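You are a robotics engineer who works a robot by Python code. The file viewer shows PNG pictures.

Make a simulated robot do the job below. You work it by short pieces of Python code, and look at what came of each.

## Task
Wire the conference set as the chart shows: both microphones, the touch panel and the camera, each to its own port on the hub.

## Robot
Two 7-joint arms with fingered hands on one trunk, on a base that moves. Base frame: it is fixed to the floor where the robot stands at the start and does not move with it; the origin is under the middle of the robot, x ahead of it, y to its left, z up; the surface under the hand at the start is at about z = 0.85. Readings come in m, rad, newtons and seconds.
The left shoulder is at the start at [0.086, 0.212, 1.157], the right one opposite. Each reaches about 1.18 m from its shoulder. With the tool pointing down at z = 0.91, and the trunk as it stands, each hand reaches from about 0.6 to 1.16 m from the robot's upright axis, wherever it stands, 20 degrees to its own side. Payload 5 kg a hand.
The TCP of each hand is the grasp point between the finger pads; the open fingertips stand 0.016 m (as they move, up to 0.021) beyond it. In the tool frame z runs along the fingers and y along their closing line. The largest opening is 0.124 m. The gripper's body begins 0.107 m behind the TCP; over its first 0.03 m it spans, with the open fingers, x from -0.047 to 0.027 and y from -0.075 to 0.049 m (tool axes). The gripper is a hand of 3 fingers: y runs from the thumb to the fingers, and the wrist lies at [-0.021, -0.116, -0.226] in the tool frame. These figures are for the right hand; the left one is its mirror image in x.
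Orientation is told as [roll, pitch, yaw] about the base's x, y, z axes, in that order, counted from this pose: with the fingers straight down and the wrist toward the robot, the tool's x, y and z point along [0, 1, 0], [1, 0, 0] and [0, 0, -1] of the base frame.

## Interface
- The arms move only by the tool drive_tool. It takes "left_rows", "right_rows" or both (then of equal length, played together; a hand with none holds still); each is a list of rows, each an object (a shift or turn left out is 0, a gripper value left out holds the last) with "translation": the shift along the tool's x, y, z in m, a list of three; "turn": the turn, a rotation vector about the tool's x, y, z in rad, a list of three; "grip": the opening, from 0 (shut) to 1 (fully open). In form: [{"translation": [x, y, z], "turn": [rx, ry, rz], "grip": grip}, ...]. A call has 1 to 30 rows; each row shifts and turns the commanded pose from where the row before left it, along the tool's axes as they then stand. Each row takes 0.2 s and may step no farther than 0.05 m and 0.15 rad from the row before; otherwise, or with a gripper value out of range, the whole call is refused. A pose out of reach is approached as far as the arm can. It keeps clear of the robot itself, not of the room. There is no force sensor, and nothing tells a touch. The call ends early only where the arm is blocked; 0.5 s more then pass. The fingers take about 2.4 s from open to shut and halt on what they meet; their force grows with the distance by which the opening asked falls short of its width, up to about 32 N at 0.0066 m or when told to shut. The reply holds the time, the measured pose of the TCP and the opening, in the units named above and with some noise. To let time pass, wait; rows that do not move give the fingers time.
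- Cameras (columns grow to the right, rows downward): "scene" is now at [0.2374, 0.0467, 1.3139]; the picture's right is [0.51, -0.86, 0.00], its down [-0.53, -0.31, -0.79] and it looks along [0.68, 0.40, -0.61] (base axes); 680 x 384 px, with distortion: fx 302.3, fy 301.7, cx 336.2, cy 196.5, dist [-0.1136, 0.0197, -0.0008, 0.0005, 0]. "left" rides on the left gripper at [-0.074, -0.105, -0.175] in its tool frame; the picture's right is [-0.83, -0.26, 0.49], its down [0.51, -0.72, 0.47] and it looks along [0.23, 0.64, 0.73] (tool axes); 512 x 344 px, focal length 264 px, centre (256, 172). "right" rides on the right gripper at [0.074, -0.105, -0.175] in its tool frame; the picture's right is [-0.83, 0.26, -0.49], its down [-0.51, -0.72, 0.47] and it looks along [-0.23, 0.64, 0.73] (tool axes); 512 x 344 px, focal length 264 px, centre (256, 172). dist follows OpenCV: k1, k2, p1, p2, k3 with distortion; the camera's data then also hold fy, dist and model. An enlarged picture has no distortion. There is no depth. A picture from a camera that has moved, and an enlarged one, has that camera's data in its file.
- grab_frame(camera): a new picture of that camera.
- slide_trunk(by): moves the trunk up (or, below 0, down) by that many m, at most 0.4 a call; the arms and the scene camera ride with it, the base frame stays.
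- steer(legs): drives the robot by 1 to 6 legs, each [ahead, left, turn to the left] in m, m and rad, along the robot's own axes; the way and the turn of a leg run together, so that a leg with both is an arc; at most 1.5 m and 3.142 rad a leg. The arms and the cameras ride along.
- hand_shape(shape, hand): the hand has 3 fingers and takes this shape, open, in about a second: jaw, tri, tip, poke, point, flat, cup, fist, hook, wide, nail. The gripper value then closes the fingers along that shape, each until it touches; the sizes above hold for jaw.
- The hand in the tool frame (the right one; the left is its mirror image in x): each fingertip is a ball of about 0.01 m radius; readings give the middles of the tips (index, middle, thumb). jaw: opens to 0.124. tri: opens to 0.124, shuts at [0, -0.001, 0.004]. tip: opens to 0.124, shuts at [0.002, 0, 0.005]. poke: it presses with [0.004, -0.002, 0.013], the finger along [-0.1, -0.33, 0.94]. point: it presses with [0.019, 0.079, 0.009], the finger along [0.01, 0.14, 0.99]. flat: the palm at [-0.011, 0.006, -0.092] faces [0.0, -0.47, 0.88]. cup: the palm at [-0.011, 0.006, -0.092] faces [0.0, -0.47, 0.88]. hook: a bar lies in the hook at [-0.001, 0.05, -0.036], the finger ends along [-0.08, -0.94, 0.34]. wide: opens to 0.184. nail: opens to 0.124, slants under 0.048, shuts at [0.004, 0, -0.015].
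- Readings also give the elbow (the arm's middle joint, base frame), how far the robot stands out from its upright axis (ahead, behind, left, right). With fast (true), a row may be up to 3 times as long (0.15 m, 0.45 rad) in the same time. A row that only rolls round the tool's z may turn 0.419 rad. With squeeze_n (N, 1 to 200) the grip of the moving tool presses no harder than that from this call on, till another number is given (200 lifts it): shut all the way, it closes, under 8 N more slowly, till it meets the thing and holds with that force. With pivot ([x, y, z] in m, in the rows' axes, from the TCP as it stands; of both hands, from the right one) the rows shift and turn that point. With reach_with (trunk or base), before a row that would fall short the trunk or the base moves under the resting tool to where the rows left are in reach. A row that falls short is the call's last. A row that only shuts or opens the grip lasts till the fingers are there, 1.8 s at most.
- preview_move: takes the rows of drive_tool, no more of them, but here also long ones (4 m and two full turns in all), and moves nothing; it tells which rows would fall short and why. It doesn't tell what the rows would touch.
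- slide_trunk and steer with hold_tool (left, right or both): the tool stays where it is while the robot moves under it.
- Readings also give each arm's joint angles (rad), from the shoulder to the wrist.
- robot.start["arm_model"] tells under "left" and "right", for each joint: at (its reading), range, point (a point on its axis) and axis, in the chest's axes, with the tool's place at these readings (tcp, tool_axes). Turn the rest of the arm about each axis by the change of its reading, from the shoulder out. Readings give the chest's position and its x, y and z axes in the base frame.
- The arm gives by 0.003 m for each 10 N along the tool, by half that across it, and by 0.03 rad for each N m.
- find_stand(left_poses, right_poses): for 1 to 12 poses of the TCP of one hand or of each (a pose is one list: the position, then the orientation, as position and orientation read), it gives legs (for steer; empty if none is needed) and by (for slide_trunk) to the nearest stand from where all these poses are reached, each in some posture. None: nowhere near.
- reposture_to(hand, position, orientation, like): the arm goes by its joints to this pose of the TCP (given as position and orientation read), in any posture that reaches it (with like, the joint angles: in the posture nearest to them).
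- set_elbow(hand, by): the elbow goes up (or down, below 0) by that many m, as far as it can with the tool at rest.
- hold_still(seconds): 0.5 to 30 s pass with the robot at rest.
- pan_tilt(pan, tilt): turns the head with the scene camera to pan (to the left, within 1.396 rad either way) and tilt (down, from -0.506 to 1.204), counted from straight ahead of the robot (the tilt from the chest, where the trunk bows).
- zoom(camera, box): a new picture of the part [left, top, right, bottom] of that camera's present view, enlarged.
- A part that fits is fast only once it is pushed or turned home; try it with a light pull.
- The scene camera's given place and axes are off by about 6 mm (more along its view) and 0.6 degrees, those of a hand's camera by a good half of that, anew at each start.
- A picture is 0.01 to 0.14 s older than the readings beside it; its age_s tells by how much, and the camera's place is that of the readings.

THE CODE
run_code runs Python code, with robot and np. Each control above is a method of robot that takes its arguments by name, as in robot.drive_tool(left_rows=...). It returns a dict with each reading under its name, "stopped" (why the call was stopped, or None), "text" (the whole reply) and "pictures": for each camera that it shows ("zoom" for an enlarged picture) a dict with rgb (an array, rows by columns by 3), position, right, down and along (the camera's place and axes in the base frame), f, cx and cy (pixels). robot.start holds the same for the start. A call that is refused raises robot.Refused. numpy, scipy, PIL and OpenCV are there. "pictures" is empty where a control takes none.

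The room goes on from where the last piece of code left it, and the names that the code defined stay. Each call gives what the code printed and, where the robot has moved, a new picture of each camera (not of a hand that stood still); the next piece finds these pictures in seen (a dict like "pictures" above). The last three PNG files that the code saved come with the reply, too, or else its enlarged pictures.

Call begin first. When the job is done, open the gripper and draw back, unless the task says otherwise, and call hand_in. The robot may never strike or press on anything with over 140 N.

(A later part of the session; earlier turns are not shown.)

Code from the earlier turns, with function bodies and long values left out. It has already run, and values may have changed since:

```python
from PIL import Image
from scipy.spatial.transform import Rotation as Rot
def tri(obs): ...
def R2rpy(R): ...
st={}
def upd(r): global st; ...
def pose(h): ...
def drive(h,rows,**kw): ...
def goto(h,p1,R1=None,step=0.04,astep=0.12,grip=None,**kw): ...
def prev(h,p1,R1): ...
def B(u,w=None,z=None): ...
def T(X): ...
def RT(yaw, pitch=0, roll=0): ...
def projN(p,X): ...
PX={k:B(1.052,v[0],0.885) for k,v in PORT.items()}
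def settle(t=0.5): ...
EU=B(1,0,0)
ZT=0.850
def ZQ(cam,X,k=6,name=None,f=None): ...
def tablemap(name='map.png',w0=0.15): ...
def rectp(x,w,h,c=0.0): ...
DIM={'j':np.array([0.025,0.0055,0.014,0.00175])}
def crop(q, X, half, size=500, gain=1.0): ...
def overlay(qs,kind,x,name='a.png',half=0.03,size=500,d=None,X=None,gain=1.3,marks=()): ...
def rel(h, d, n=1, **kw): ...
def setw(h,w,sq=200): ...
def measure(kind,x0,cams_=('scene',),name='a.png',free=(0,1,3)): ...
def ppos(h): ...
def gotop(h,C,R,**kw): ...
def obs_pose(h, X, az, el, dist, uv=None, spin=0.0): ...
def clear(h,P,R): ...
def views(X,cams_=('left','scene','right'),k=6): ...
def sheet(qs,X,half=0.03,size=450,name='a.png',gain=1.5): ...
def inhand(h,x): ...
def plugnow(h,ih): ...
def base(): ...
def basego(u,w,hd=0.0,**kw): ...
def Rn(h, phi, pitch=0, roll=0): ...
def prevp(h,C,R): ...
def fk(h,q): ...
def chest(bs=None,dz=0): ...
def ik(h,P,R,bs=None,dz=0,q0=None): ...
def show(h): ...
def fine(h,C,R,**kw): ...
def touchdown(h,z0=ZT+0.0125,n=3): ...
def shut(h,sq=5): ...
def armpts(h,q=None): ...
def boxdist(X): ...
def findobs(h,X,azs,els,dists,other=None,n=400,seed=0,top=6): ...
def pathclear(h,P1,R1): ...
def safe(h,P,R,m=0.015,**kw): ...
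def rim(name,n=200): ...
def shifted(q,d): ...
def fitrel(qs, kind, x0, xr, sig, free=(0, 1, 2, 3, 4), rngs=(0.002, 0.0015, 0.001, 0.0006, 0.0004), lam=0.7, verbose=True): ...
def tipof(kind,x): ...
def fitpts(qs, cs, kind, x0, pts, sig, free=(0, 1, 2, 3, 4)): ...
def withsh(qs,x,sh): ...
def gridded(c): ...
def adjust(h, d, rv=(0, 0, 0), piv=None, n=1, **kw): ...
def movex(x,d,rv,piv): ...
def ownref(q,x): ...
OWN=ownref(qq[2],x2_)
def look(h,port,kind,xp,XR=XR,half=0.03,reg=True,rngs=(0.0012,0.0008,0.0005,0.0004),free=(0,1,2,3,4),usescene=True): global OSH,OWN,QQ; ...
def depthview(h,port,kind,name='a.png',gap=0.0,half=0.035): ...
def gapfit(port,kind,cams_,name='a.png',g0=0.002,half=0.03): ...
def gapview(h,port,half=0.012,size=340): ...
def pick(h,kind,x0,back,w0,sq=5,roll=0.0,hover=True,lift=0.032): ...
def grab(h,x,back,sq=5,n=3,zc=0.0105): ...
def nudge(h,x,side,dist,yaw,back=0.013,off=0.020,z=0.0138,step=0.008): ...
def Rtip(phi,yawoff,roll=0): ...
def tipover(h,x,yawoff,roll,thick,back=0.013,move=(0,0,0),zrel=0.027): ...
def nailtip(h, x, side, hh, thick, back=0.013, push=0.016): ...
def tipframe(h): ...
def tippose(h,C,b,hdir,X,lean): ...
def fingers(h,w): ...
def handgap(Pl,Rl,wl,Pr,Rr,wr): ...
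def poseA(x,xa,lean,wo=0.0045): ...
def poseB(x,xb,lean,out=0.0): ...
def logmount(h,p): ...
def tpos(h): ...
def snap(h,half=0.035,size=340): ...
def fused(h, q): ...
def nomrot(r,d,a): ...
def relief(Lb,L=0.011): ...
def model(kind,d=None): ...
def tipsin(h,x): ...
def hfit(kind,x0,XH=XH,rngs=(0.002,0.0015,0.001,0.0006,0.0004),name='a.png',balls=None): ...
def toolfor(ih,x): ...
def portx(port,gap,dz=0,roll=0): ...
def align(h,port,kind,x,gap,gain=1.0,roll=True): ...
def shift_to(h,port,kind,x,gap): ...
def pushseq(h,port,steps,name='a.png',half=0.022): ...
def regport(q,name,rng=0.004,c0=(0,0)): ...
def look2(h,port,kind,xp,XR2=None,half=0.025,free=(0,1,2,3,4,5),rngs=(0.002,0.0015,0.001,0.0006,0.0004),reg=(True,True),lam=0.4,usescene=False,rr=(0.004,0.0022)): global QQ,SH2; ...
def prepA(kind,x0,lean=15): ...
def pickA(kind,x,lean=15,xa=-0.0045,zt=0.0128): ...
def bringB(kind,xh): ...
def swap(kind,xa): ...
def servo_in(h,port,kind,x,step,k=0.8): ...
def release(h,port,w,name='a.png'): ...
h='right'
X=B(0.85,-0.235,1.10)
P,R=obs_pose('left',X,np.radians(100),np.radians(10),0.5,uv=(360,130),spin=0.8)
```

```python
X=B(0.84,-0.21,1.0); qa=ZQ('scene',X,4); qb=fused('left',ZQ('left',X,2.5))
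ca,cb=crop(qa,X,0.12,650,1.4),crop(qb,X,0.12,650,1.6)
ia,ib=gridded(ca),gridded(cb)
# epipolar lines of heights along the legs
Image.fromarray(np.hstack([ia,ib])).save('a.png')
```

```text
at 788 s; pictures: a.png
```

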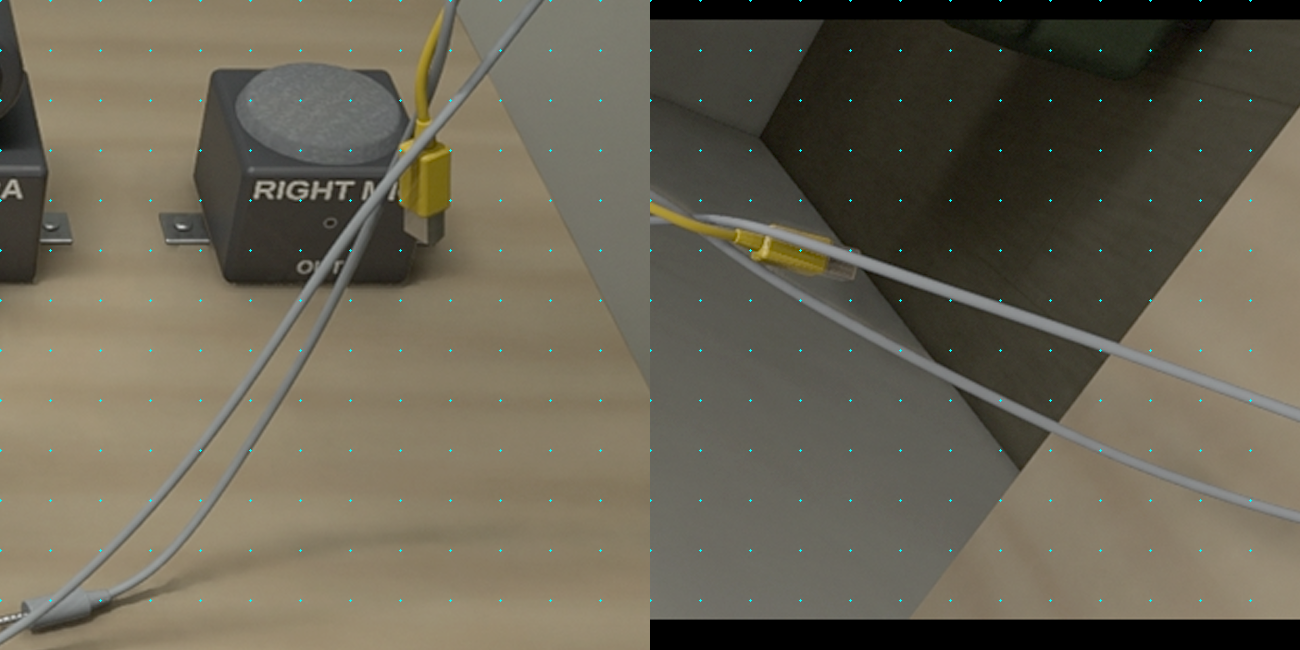

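```python
def curve3(ca,A,cb,Bp):
    Bp=np.array(Bp,float); t=np.linspace(0,len(Bp)-1,300); Bi=np.c_[np.interp(t,np.arange(len(Bp)),Bp[:,0]),np.interp(t,np.arange(len(Bp)),Bp[:,1])]
    out=[]
    for a in A:
        r=[tri([(ca,*a),(cb,*b)]) for b in Bi]; i=int(np.argmin([e[0] for _,e in r])); out.append(T(r[i][0])); print(out[-1],round(r[i][1][0],4))
    return np.array(out)
near=curve3(ca,[(380,190),(345,235),(310,285),(275,340),(240,395),(205,445)],cb,[(50,215),(120,228),(210,262),(350,305),(460,347),(650,415)])
far=curve3(ca,[(362,248),(340,290),(312,342),(280,395),(250,445),(220,490)],cb,[(50,235),(100,265),(200,318),(300,372),(410,428),(530,478),(650,518)])
print(tri([(ca,425,243),(cb,208,266)]), T(tri([(ca,425,243),(cb,208,266)])[0]))
```

```text
[ 0.8364 -0.2171  1.0646] 0.0001
[ 0.8342 -0.2076  1.0466] 0.0001
[ 0.8306 -0.1978  1.0265] 0.0
[ 0.8268 -0.1882  1.004 ] 0.0001
[ 0.8248 -0.1789  0.979 ] 0.0001
[ 0.8223 -0.1687  0.956 ] 0.0
[ 0.8595 -0.2245  1.0207] 0.0001
[ 0.8609 -0.2204  0.9998] 0.0
[ 0.8622 -0.2148  0.9728] 0.0001
[ 0.8623 -0.207   0.9453] 0.0002
[ 0.8605 -0.1987  0.9204] 0.0001
[ 0.8567 -0.1892  0.8992] 0.0001
(array([0.8739, 0.0285, 1.0379]), [0.00015551120289500044, 0.00015551120289470228]) [ 0.841  -0.2395  1.0379]
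at 788 s; pictures: none, as the robot has not moved
```

```python
upd(robot.hand_shape(shape='jaw',hand='left')); setw('left',0.03)
zt=B(0,-0.95,-0.31); zt/=np.linalg.norm(zt); yt=B(1,0,0); R=np.array([np.cross(yt,zt),yt,zt]).T
C=B(0.862,-0.216,0.978); P=C-R@np.array([0,0,0.002])
q_,e,pts=ik('left',P,R); print(q_.round(2),e,pts,clear('left',P,R),min(boxdist(a)-r for a,r in armpts('left',q_)))
safe('left',P-0.10*zt,R); settle(); safe('left',P-0.03*zt,R,step=0.015); settle(); show('left')
qa=ZQ('scene',C,6); qb=fused('left',ZQ('left',C,3))
Image.fromarray(np.hstack([gridded(crop(q,C,0.06,600,1.5)) for q in (qa,qb)])).save('a.png')
```

```text
[ 1.43  0.33 -1.66  1.32  2.57  0.16  0.1 ] 0.0010075285007054775 [[0.5118 0.3564 1.1668]
 [0.7462 0.0069 1.0283]] 0.10376554833010439 0.10831387902483208
left pinch [ 0.8615 -0.1708  0.997 ] w 0.0309 q [0.948, 0.225, -0.843, 1.372, 1.026, -0.426, 0.986] elbow [0.406 0.316 1.   ]
at 799 s; pictures: scene, left, a.png
```

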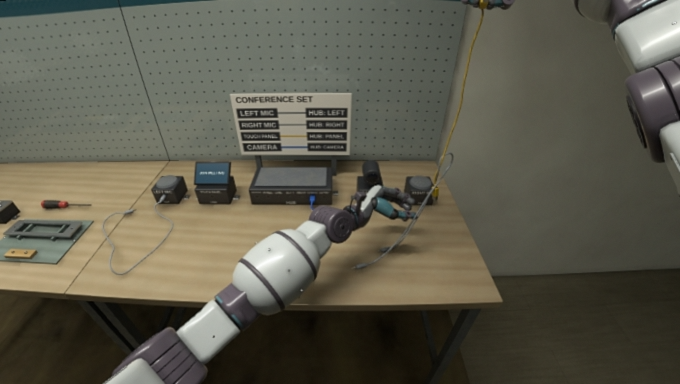

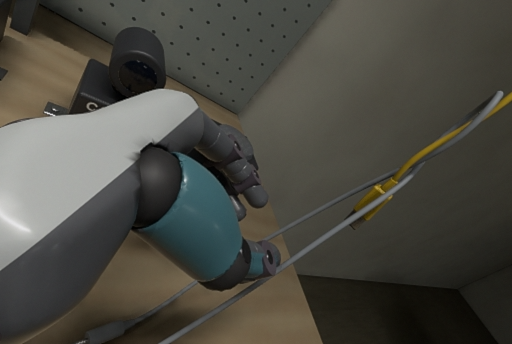

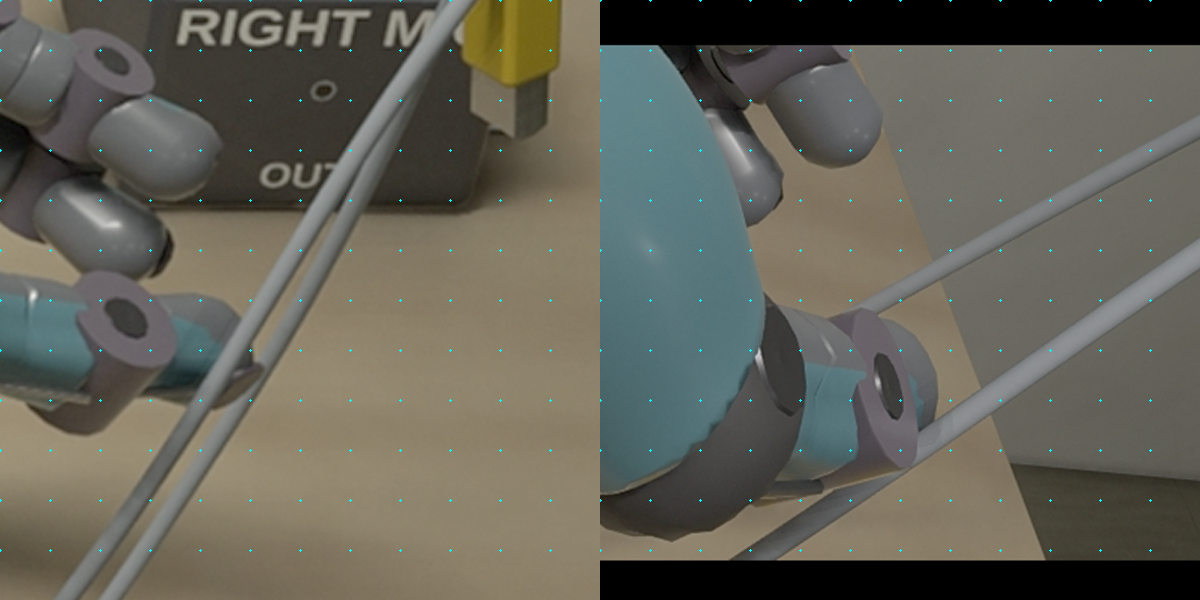

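```python
goto('left',P+0.001*zt,R,step=0.008); settle()
ims=[crop(ZQ('scene',C,6),C,0.05,400,1.5)['rgb']]
shut('left',8); ims.append(crop(ZQ('scene',C,6),C,0.05,400,1.5)['rgb']); ims.append(snap('left',0.04,400))
Image.fromarray(np.hstack(ims)).save('a.png')
rel('left',[-0.01,0.10,-0.015],8); settle(); ZQ('scene',B(0.84,-0.18,1.05),3,'b.png')
rel('left',[-0.01,0.10,0],8); settle(); ZQ('scene',B(0.84,-0.13,1.05),3,'c.png'); print(st['right_grip_width'])
```

```text
shut [0.0, 0.0, 0.0, 0.0] [[-0.009, 0.0071, 0.0062], [0.0147, 0.0019, 0.0048], [-0.0011, -0.0126, 0.0047]] 0.1379
0.0059
at 811 s; pictures: scene, left, a.png, b.png, c.png
```

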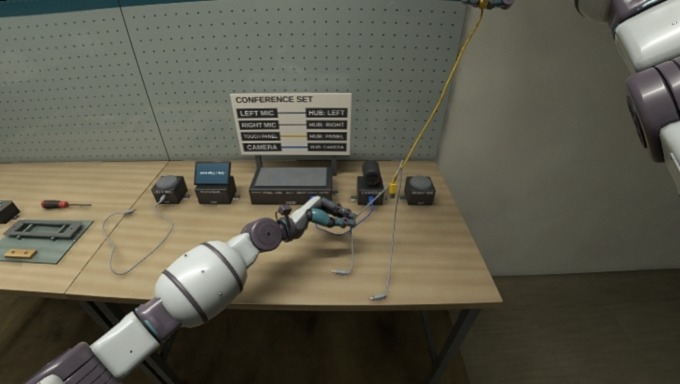

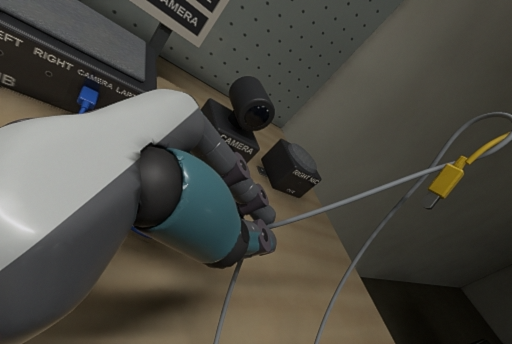

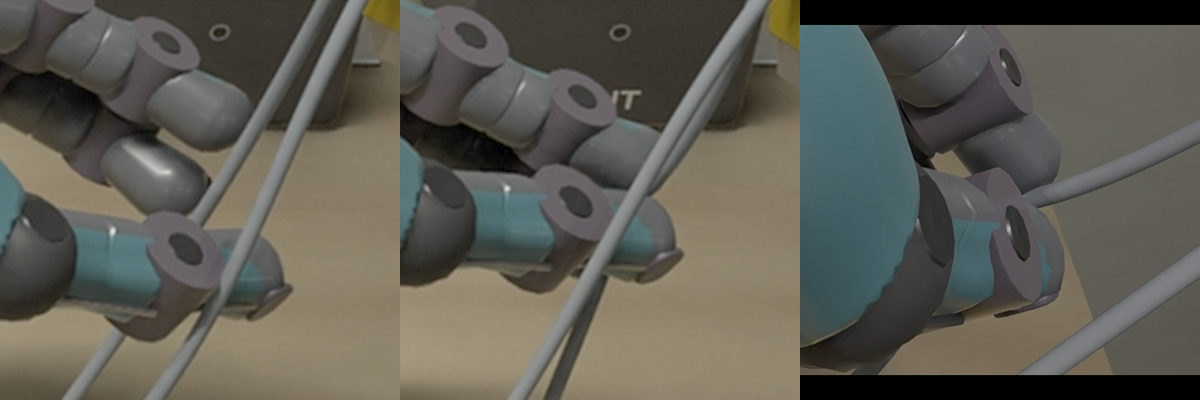

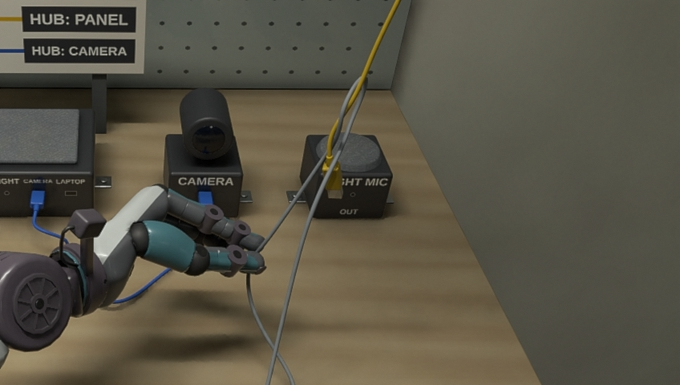

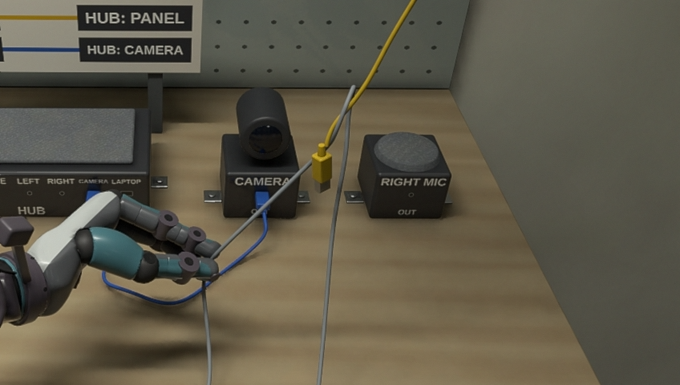

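```python
rel('left',[0.06,0.05,0.0],8); settle(); ZQ('scene',B(0.84,-0.10,1.05),3,'a.png')
rel('left',[0.0,0.06,0.0],8); settle(1); ZQ('scene',B(0.84,-0.10,1.0),2.5,'b.png'); print(st['right_grip_width']); show('left')
```

```text
0.0059
left pinch [0.9025 0.1063 0.9741] w 0.0 q [0.904, 0.515, -0.661, 1.278, 1.81, -0.588, 0.258] elbow [0.365 0.454 1.024]
at 819 s; pictures: scene, left, a.png, b.png
```

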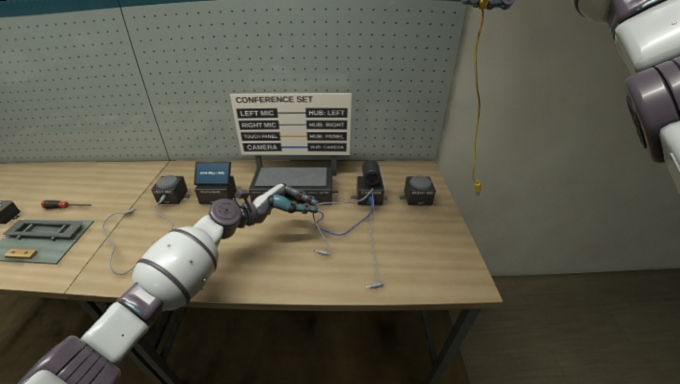

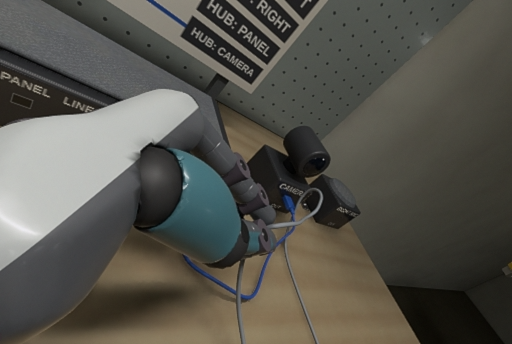

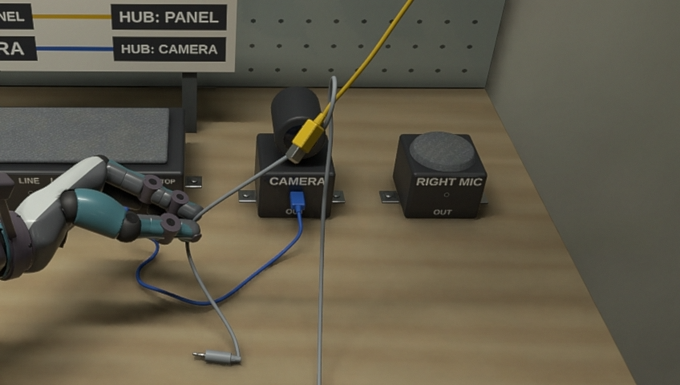

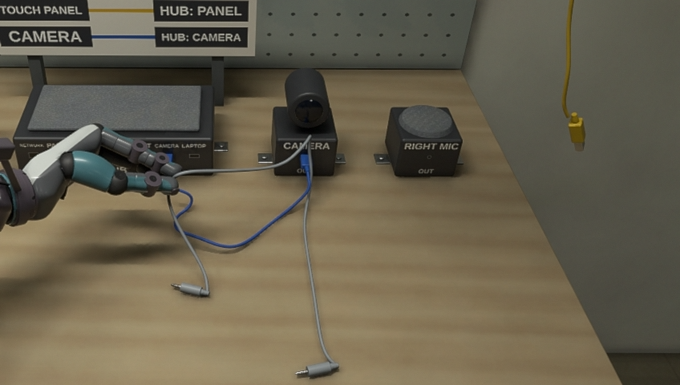

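```python
P,R=pose('left'); R2=Rot.from_rotvec(B(0.35,0,0)).as_matrix()@R; print(T(R2[:,2]))
P2=B(0.815,-0.05,0.905); print(clear('left',P2,R2),prev('left',P2,R2)[:40]); q_,e,pts=ik('left',P2,R2); print(pts,min(boxdist(a)-r for a,r in armpts('left',q_)))
safe('left',B(0.83,0.03,0.95),R2,step=0.015); safe('left',P2,R2,step=0.012)
setw('left',0.04); drive('left',[{'translation':[0,0,-0.015]}]*4); rel('left',[0,0.05,0.10],4)
safe('left',B(0.76,0.55,1.15),RT(0,-0.2)); settle(3)
tablemap(w0=0.1);
```

```text
[ 0.0019 -0.7877 -0.6161]
0.03191944578502871 every row is in reach
left fingertips at
[[0.3284 0.374  0.9592]
 [0.6988 0.1405 1.027 ]] 0.07862536607232849
at 837 s; pictures: scene, left, map.png
```

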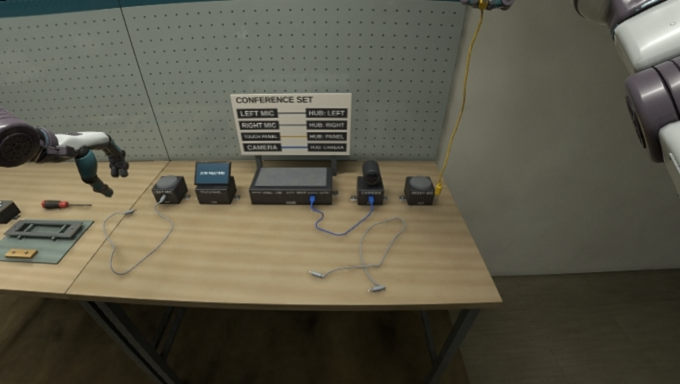

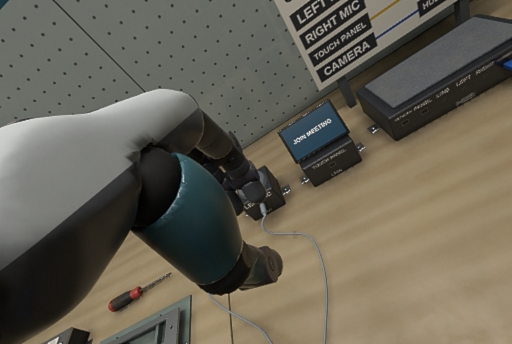

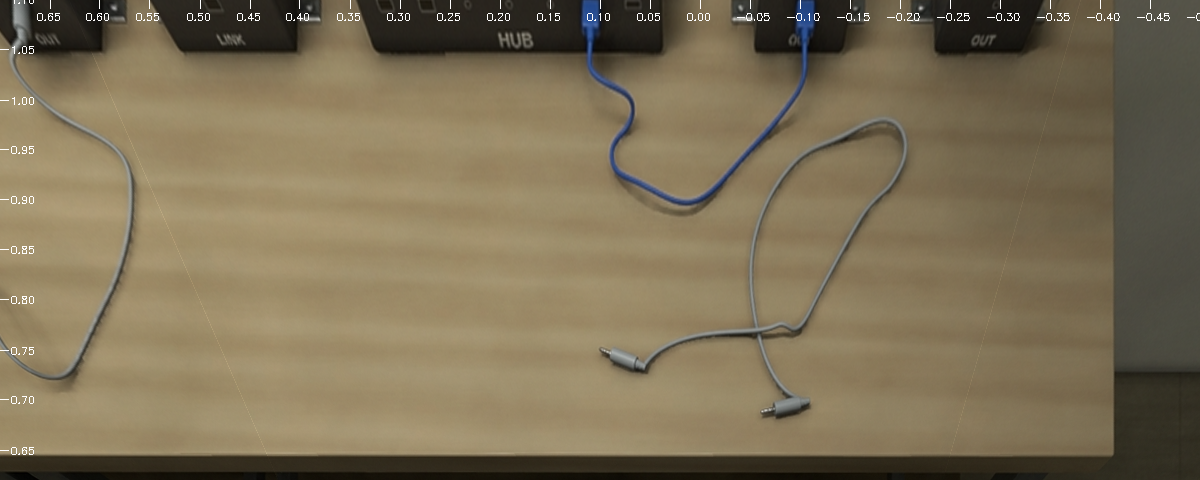

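```python
h='right'; P,R=pose(h); print(T(P))
safe('left',B(0.70,0.68,1.15),RT(0,-0.2))
R1=Rn(h,np.radians(135),np.radians(-20),np.radians(10))
for C in [B(0.80,0.0,1.44),B(0.82,0.16,1.42)]:
    t=prevp(h,C,R1); print(t)
    if t.startswith('every'): gotop(h,C,R1,step=0.012)
settle(6); show(h)
```

```text
[ 0.8258 -0.2384  1.4857]
every row is in reach
every row is in reach
right pinch [0.8193 0.1576 1.4215] w 0.0059 q [1.895, 0.201, -1.019, 1.136, 1.581, -1.543, 0.319] elbow [ 0.557 -0.252  1.401]
at 853 s; pictures: scene, right, left
```

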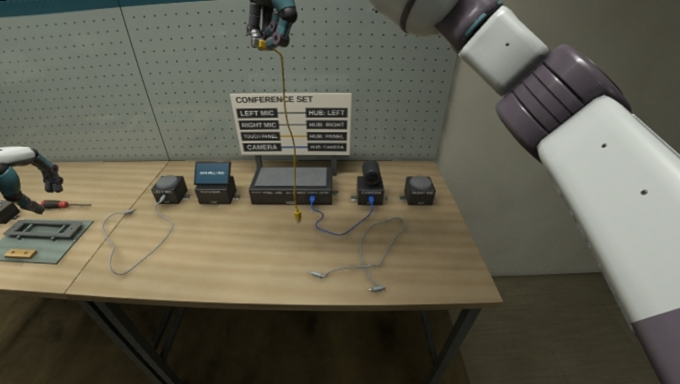

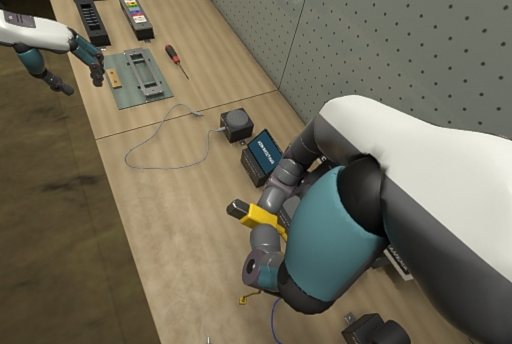

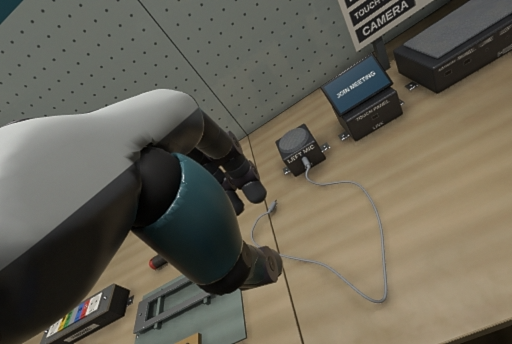

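```python
rel('left',[0,0,0.10],3)
basego(0.06,0.15,hold_tool='right'); upd(robot.slide_trunk(by=-0.085)); settle(3); show(h)
Rf=Rn(h,np.radians(90))
path=[(B(0.82,0.24,1.27),Rn(h,np.radians(120),np.radians(-15),np.radians(8))),(B(0.81,0.38,1.10),Rn(h,np.radians(100),np.radians(-8))),(B(0.80,0.46,0.92),Rf)]
for i,(C,R) in enumerate(path):
    t=prevp(h,C,R); assert t.startswith('every'),t
    gotop(h,C,R,step=0.012)
    if i==0: upd(robot.slide_trunk(by=-0.09,hold_tool='right'))
show(h); print(st['trunk travel left (down, up)'])
X=ppos(h); qs=views(X,('scene','right'),4); sheet(qs,X,0.05,500)
```

```text
base [ 0.0604  0.153  -0.005 ]
right pinch [0.8195 0.1567 1.3359] w 0.0059 q [1.885, 0.286, -0.613, 1.389, 1.395, -1.854, 0.34] elbow [ 0.591 -0.177  1.218]
right pinch [0.8008 0.4614 0.9197] w 0.0059 q [1.984, -0.059, -1.487, 1.484, 0.712, -1.63, 1.525] elbow [0.619 0.003 1.095]
[-0.355, 0.209]
at 875 s; pictures: scene, right, left, a.png
```

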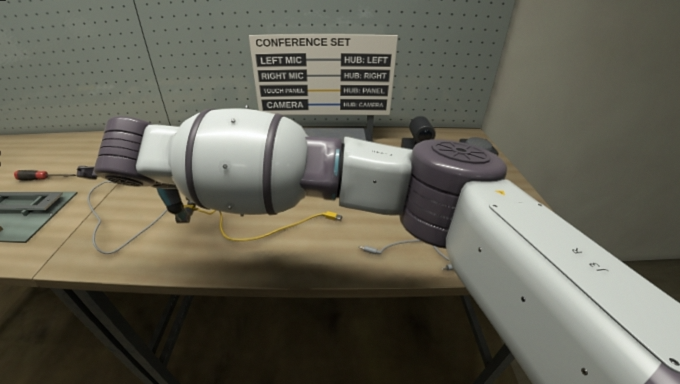

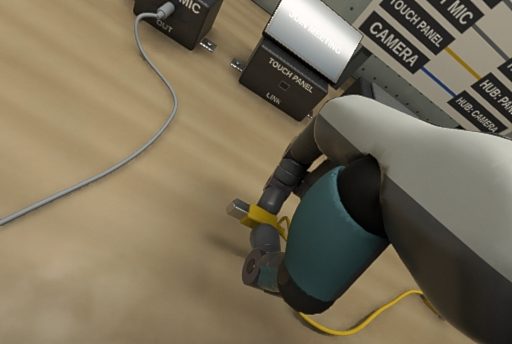

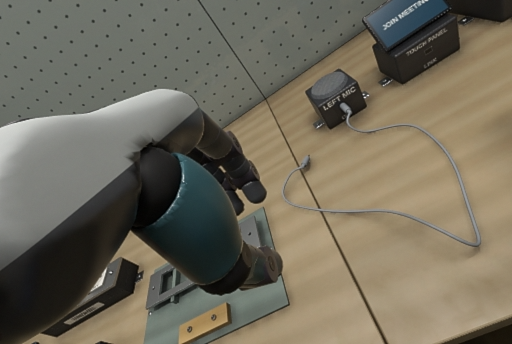

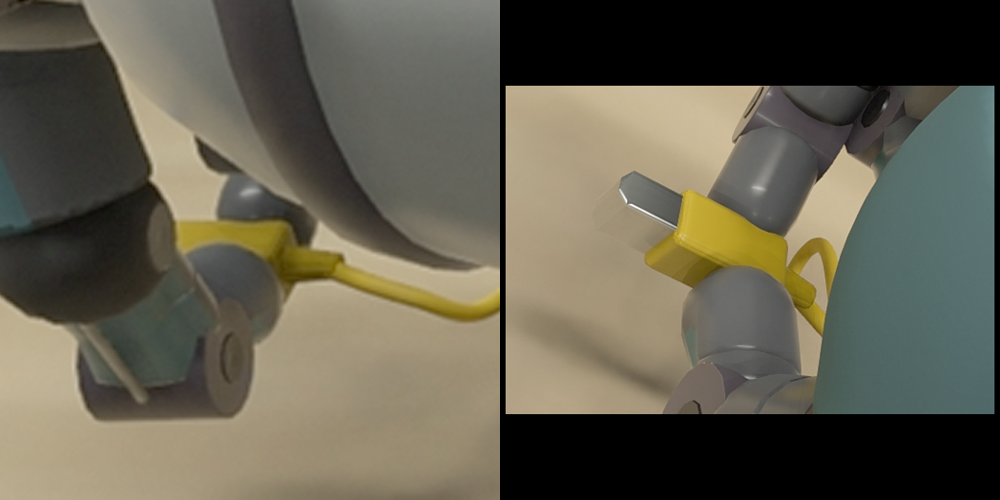

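```python
fine(h,B(0.80,0.475,0.8635),Rf,step=0.008); setw(h,0.026); rel(h,[0,0,0.09],4)
safe(h,B(0.78,0.1,1.08),RT(0.0)); safe(h,B(0.76,-0.25,1.08),RT(0.0)); settle()
tablemap(w0=0.2)
ZQ('scene',B(0.80,0.475,0.857),6,'a.png'); ZQ('scene',B(0.845,0.14,0.857),6,'b.png');
```

```text
at 887 s; pictures: scene, right, map.png, a.png, b.png
```

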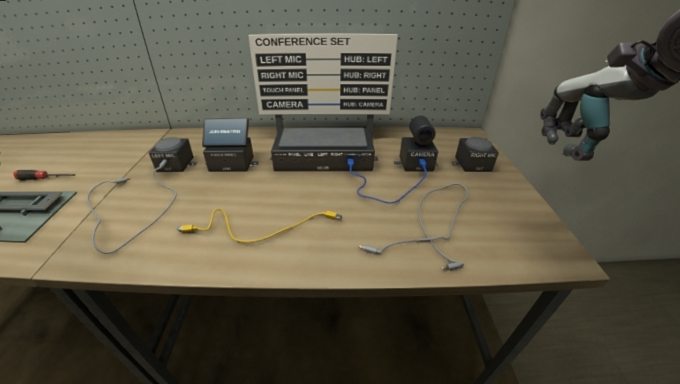

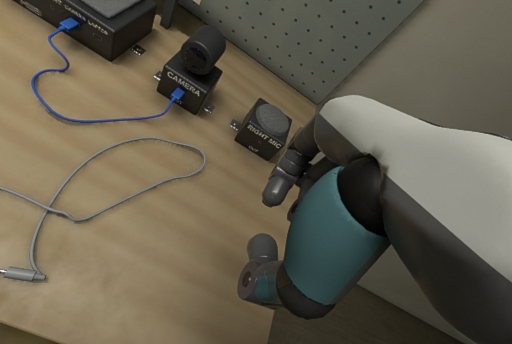

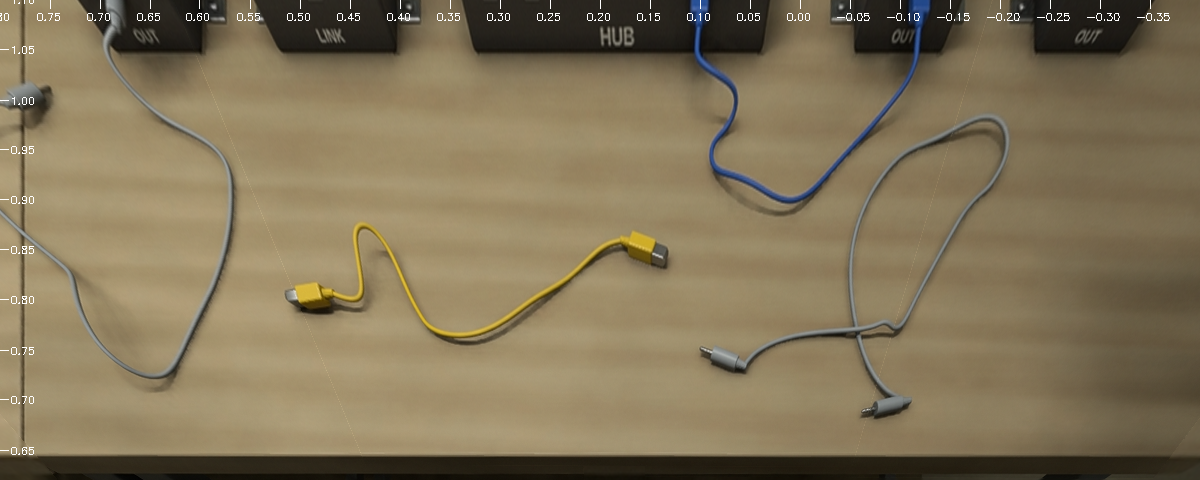

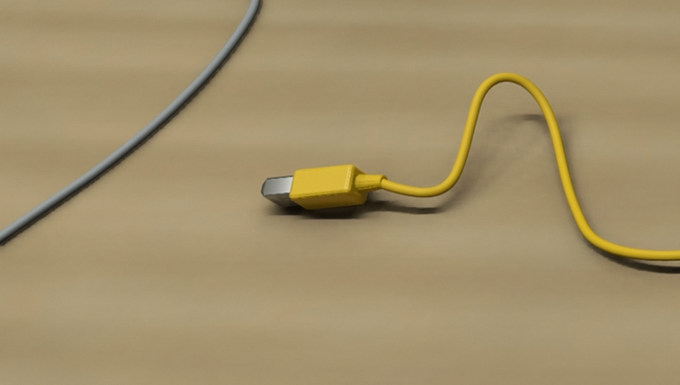

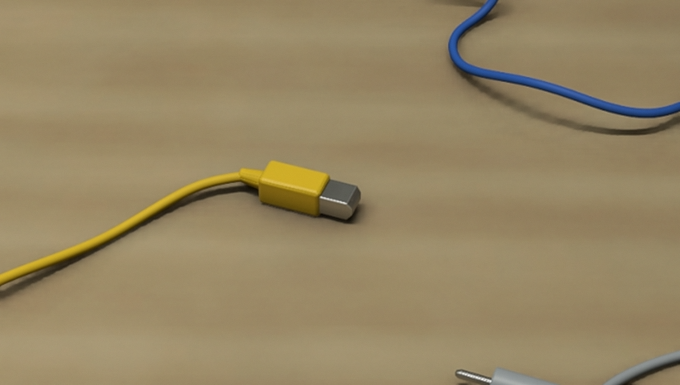

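```python
basego(0.06,0.03)
h='left'; upd(robot.set_elbow(hand=h,by=0.15)); show(h)
xy1=measure('e',[0.843,0.150,ZT+0.0063,np.radians(-108),0,0],('scene',),None)
safe(h,B(0.80,0.35,1.05),Rn(h,np.radians(-100)))
xy1=pick(h,'e',xy1,0.019,0.025)
X=B(xy1[:3]); Q=[ZQ('scene',X,6),fused(h,ZQ(h,X,4))]
xy1,QQ=fitrel(Q,'e',xy1,[[(-1,1)],[(-1,1)]],[0.0002,0.001],free=(0,1,2,3,4,5),rngs=(0.002,0.001,0.0006,0.0004),lam=0.15)
overlay(QQ,'e',xy1,'a.png',half=0.035,size=550)
```

```text
base [ 0.0628  0.0277 -0.003 ]
left pinch [0.7081 0.6778 1.0866] w 0.0403 q [0.707, 2.182, -0.496, 1.808, 2.3, -0.337, -0.216] elbow [0.145 0.638 1.422]
fit [0.8433 0.1458 0.8563] deg [-111.9    0.     0. ] n [150] inl [0.81] 
left pinch [0.8574 0.1762 0.9253] w 0.0261 q [-0.501, 2.393, 0.817, 1.89, 1.124, -0.616, 1.105] elbow [0.481 0.545 1.32 ]
fit [0.8435 0.1471 0.8563] deg [-111.1    0.     0. ] n [166] inl [0.97] 
fit [0.8482 0.1473 0.8523] deg [-111.5   -0.6   -4.8] n [264, 225] inl [0.93, 0.91] shift mm [[-0.03, -0.04], [1.56, 0.61]]
at 900 s; pictures: scene, right, left, a.png
```

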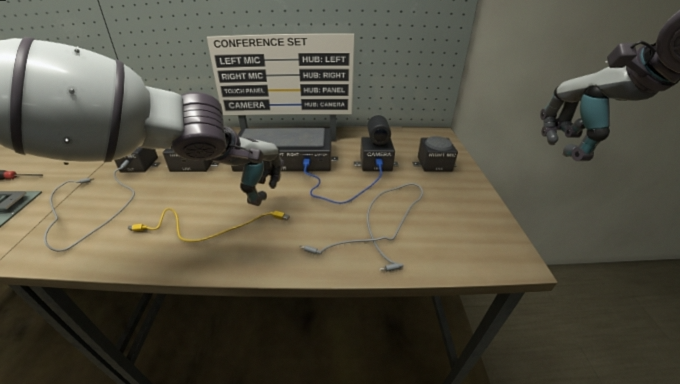

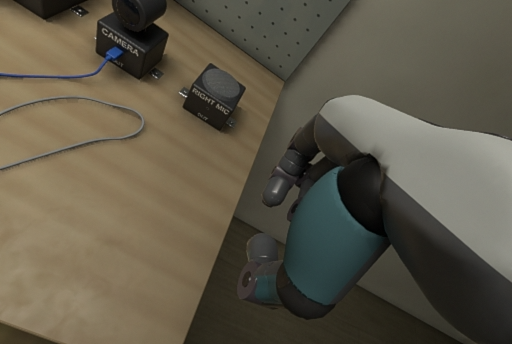

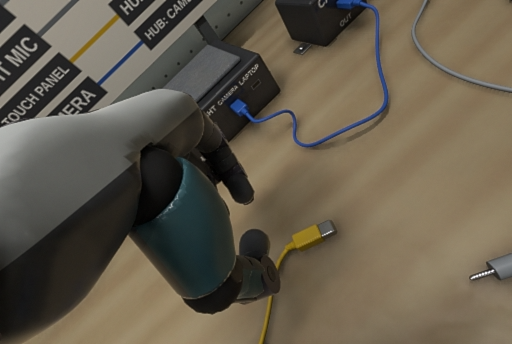

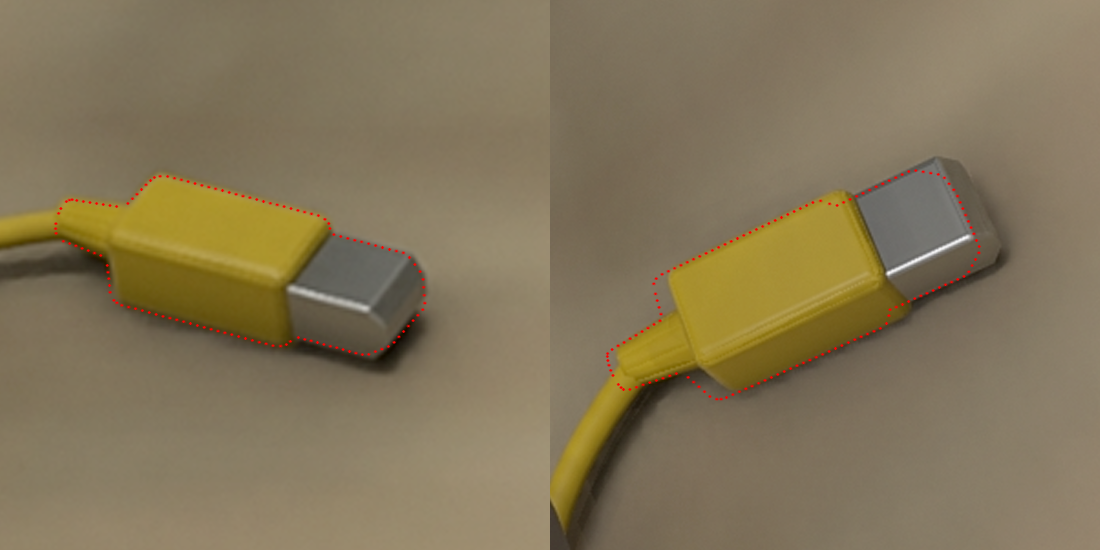

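```python
xy1=np.array([0.8434,0.1465,ZT+0.0063,np.radians(-111.4),0,0])
R=Rn(h,np.radians(-100)); P=B(0.74,0.33,1.12); safe(h,P,R)
def repost(h,P,R,like):
    r=upd(robot.reposture_to(hand=h,position=[float(a) for a in P],orientation=[float(a) for a in R2rpy(R)],like=like)); show(h)
repost(h,P,R,[2.3,0.9,-1.7,1.95,1.0,-1.5,1.5])
xy1=pick(h,'e',xy1,0.019,0.025)
print(prevp(h,B(1.01,0.26,0.893),Rn(h,0)))
```

```text
left pinch [0.7393 0.325  1.1353] w 0.0261 q [2.321, 1.248, -1.412, 2.119, 1.319, -1.323, 0.789] elbow [0.326 0.68  1.216]
left pinch [0.8559 0.1799 0.9248] w 0.0261 q [2.061, 0.908, -1.566, 1.894, 1.018, -1.012, 0.819] elbow [0.471 0.589 1.145]
fit [0.843  0.1453 0.8563] deg [-111.1    0.     0. ] n [166] inl [0.97] 
every row is in reach
at 915 s; pictures: scene, a.png
```

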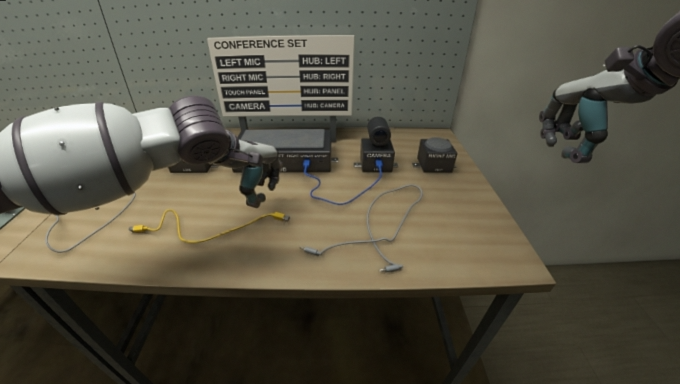

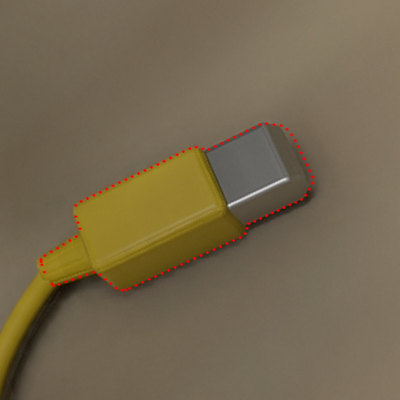

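```python
xy1[:2]=(xy1[:2]+[0.8434,0.1465])/2
grab(h,xy1,0.0195); assert st[h+'_grip_width']>0.005
gotop(h,B(0.88,0.20,0.94),Rn(h,np.radians(-75)),step=0.015,astep=0.08)
R=Rn(h,0); print(prevp(h,B(0.96,0.26,0.90),R)); gotop(h,B(0.96,0.26,0.90),R,step=0.015,astep=0.08); settle(); show(h)
cand=findobs('right',PX['PANEL']-0.012*EU,(-103,-99),(12,20),(0.36,0.55),other=(B(1.025,0.26,0.88),R),n=800)
```

```text
aim [0.8502 0.1641 0.8605] [0.8479 0.1653 0.8731]
down [0.0118 0.0117 0.0115 0.0112]
shut [0.0166, 0.0088, 0.0088, 0.0088] [[-0.006, 0.0118, -0.015], [0.0132, -0.0042, -0.0687], [-0.0025, -0.0174, -0.0171]] 0.0099
0.0082
0.0073 [[-0.0059, 0.012, -0.0141], [0.0135, -0.0028, -0.0717], [-0.0027, -0.0177, -0.016]]
every row is in reach
left pinch [0.9618 0.2603 0.8972] w 0.0072 q [2.211, 0.414, -1.85, 1.182, 1.239, -1.874, 2.346] elbow [0.597 0.402 1.184]
(np.float64(-102.0), np.float64(15.0), 0.45, array([212., 268.]), -1.08, np.float64(0.071), np.float64(0.064)) [0.944 0.051 0.967] [ 1.65  0.41 -0.77  1.29  1.83 -1.41 -2.57] 0.075
(np.float64(-102.0), np.float64(17.0), 0.52, array([121., 119.]), -1.31, np.float64(0.054), np.float64(0.071)) [ 1.057 -0.057  1.078] [ 2.25  0.65 -1.84  1.15  0.22  0.76  0.43] 0.141
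(np.float64(-100.0), np.float64(15.0), 0.43, array([190., 263.]), -1.36, np.float64(0.054), np.float64(0.056)) [0.943 0.066 0.969] [ 2.34  0.51 -2.05  1.28 -0.15  0.94 -0.17] 0.087
(np.float64(-103.0), np.float64(14.0), 0.52, array([187., 224.]), -1.43, np.float64(0.073), np.float64(0.079)) [ 0.941 -0.019  1.018] [ 2.33  0.7  -1.96  1.38 -0.1   0.91 -0.01] 0.145
(np.float64(-101.0), np.float64(13.0), 0.53, array([189., 230.]), -1.33, np.float64(0.062), np.float64(0.089)) [ 0.948 -0.027  1.011] [ 2.3   0.68 -1.94  1.31 -0.09  1.    0.01] 0.134
(np.float64(-101.0), np.float64(15.0), 0.53, array([207., 278.]), -0.37, np.float64(0.056), np.float64(0.078)) [ 0.944 -0.025  1.013] [ 1.69  0.37 -0.58  1.02  2.04 -1.66 -2.13] 0.082
at 937 s; pictures: scene, left, a.png
```

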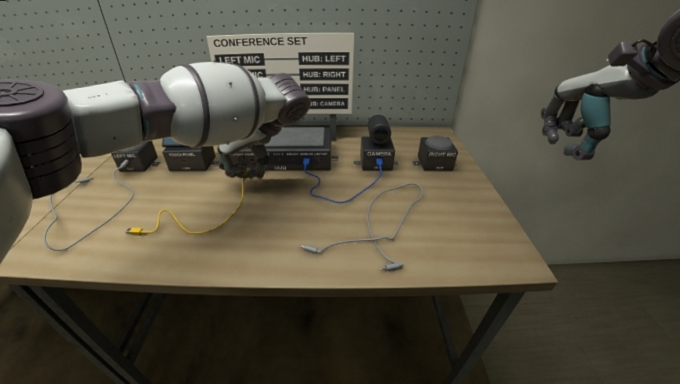

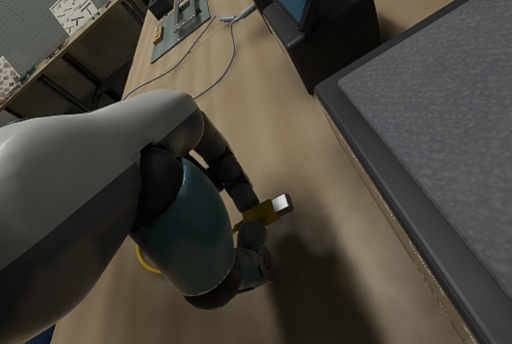

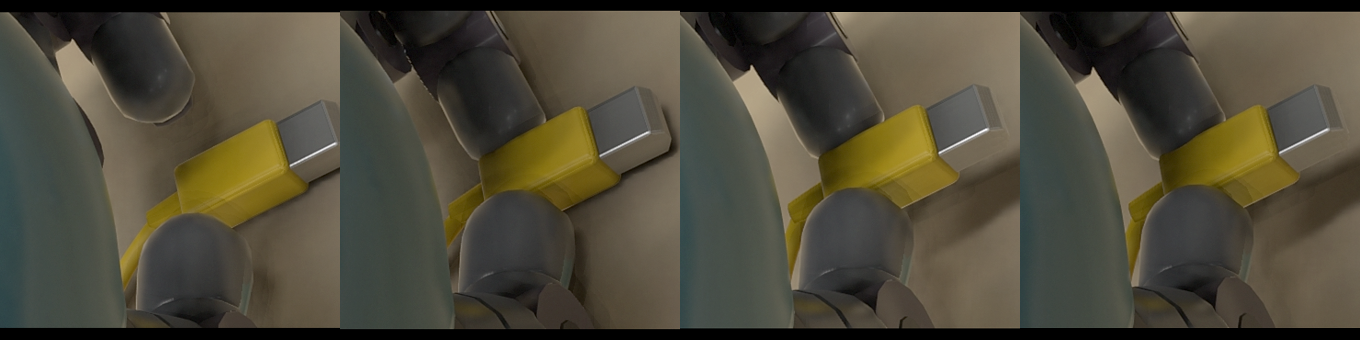

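```python
P,R=cand[0]
safe('right',P+B(-0.06,-0.15,0.10),R); safe('right',P,R); show('right')
Rl=Rn(h,0); fine(h,B(1.047-0.0195-0.014-0.013,0.2597,0.8942),Rl,step=0.008); settle()
def look3(h,port,kind,xp,XR3,half=0.03,free=(0,1,2,3,4,5),rngs=(0.003,0.002,0.0015,0.001,0.0006,0.0004),lam=0.4,own0=False,rr=0.004):
    # observer registered on the port; head camera as it is; own camera with some play
    global QQ,OWN
    o='left' if h=='right' else 'right'; X=PX[port]-0.02*EU
    qo=fused(o,ZQ(o,X,6)); qo=shifted(qo,regport(qo,port,rr)); qh=fused(h,ZQ(h,X,4)); s0=np.zeros(2)
    if own0: s0=OWN*qh['f']+[qh['cx'],qh['cy']]-projN(qh,B(xp[:3]))
    x,QQ=fitrel([qo,ZQ('scene',X,6),shifted(qh,s0)],kind,xp,XR3,[0.00005,0.0003,0.0007],free=free,rngs=rngs,lam=lam)
    sc=qh['f']/((X-qh['position'])@qh['along']); OWN=ownref(QQ[2],x)
    print('own offset mm',(np.array([QQ[2]['cx']-qh['cx'],QQ[2]['cy']-qh['cy']])/sc*1000).round(2),'tip-port mm',(T(tipof(kind,x)-PX[port])*1000).round(2),'gap',round((T(PX[port])[0]-x[0])*1000,2),'w',st[h+'_grip_width'])
    overlay(QQ,kind,x,'a.png',half=half,size=450,X=X,gain=1.6,marks=list(rim(port,8)))
    return x
xp=np.r_[T(ppos(h))+[0.0195,-0.002,-0.004],0,0,0]
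XR3=[[(-0.003,1),(-1,-0.03)],[(-1,-0.025)],[(-0.012,1)]]
xc=look3(h,'PANEL','e',xp,XR3)
```

```text
right pinch [0.9387 0.0344 0.9682] w 0.0273 q [1.794, 0.513, -1.07, 1.281, 2.073, -1.246, -2.642] elbow [ 0.557 -0.394  1.034]
reg right PANEL [ 0.33 -2.31] mm score 5.53
fit [1.02   0.2578 0.89  ] deg [-1.2  0.4 -0.9] n [146, 24, 142] inl [0.8, 0.92, 0.56] shift mm [[-0.01, -0.0], [0.13, -0.46], [-0.9, 0.46]]
own offset mm [-0.89  0.46] tip-port mm [-12.91  -2.22  -0.48] gap 26.9 w 0.0073
at 947 s; pictures: scene, right, left, a.png
```

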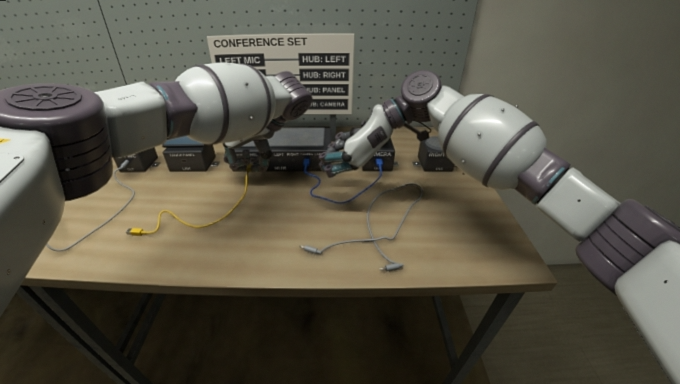

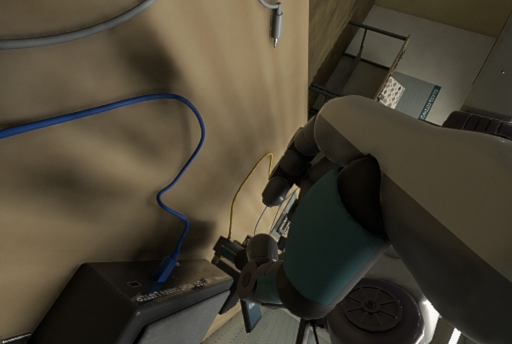

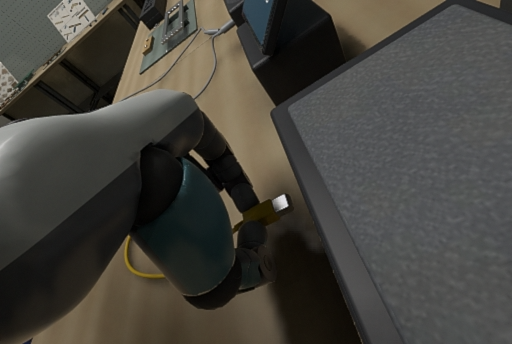

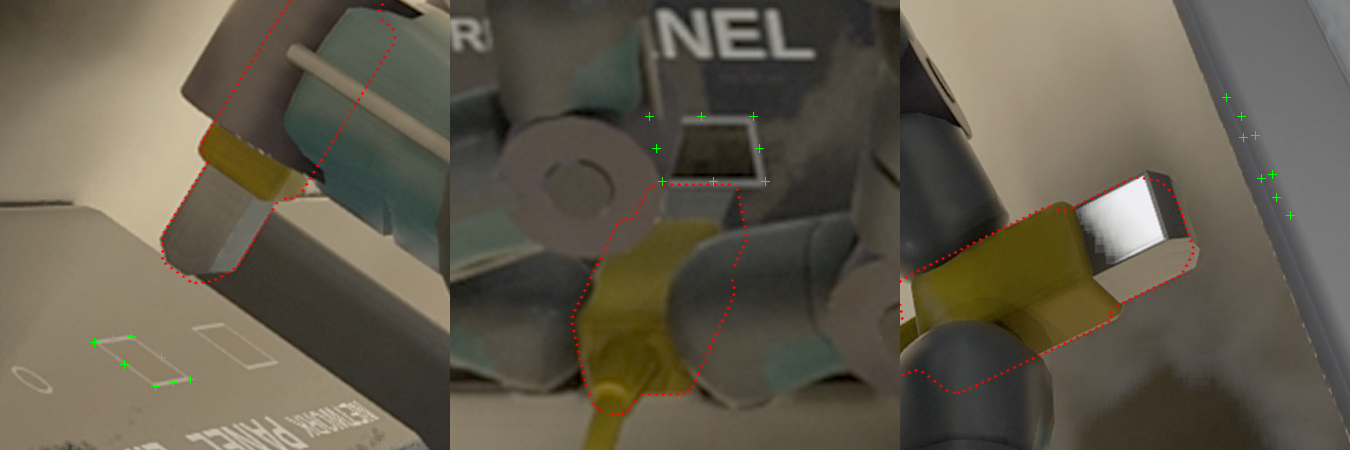

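```python
_model0=model
def model(kind,d=None):
    M=_model0(kind,d)
    if kind=='e':
        Lb,Wb,Hb,Ln,Wn,Hn,ch=DIM[kind] if d is None else d
        M[1]=np.vstack([rectp(0,Wn,Hn),rectp(Ln-0.0023,Wn,Hn),rectp(Ln,Wn-0.002,Hn-0.0042)])
    return M
xc=look3(h,'PANEL','e',xc,[[(-0.002,1),(-1,-0.03)],[(-1,-0.025),(0.004,1)],[(-0.012,1)]],own0=True,lam=0.3)
Image.fromarray(np.hstack([crop(q,tipof('e',xc)-0.006*EU,0.017,450,1.7)['rgb'] for q in QQ])).save('b.png')
```

```text
reg right PANEL [ 0.33 -2.31] mm score 5.56
fit [1.02  0.258 0.89 ] deg [-0.8 -0.1 -0.8] n [143, 62, 132] inl [0.81, 0.94, 0.74] shift mm [[-0.01, -0.02], [0.07, -0.95], [0.14, 0.21]]
own offset mm [-0.76  0.67] tip-port mm [-12.91  -1.9   -0.43] gap 26.91 w 0.0073
at 947 s; pictures: a.png, b.png
```

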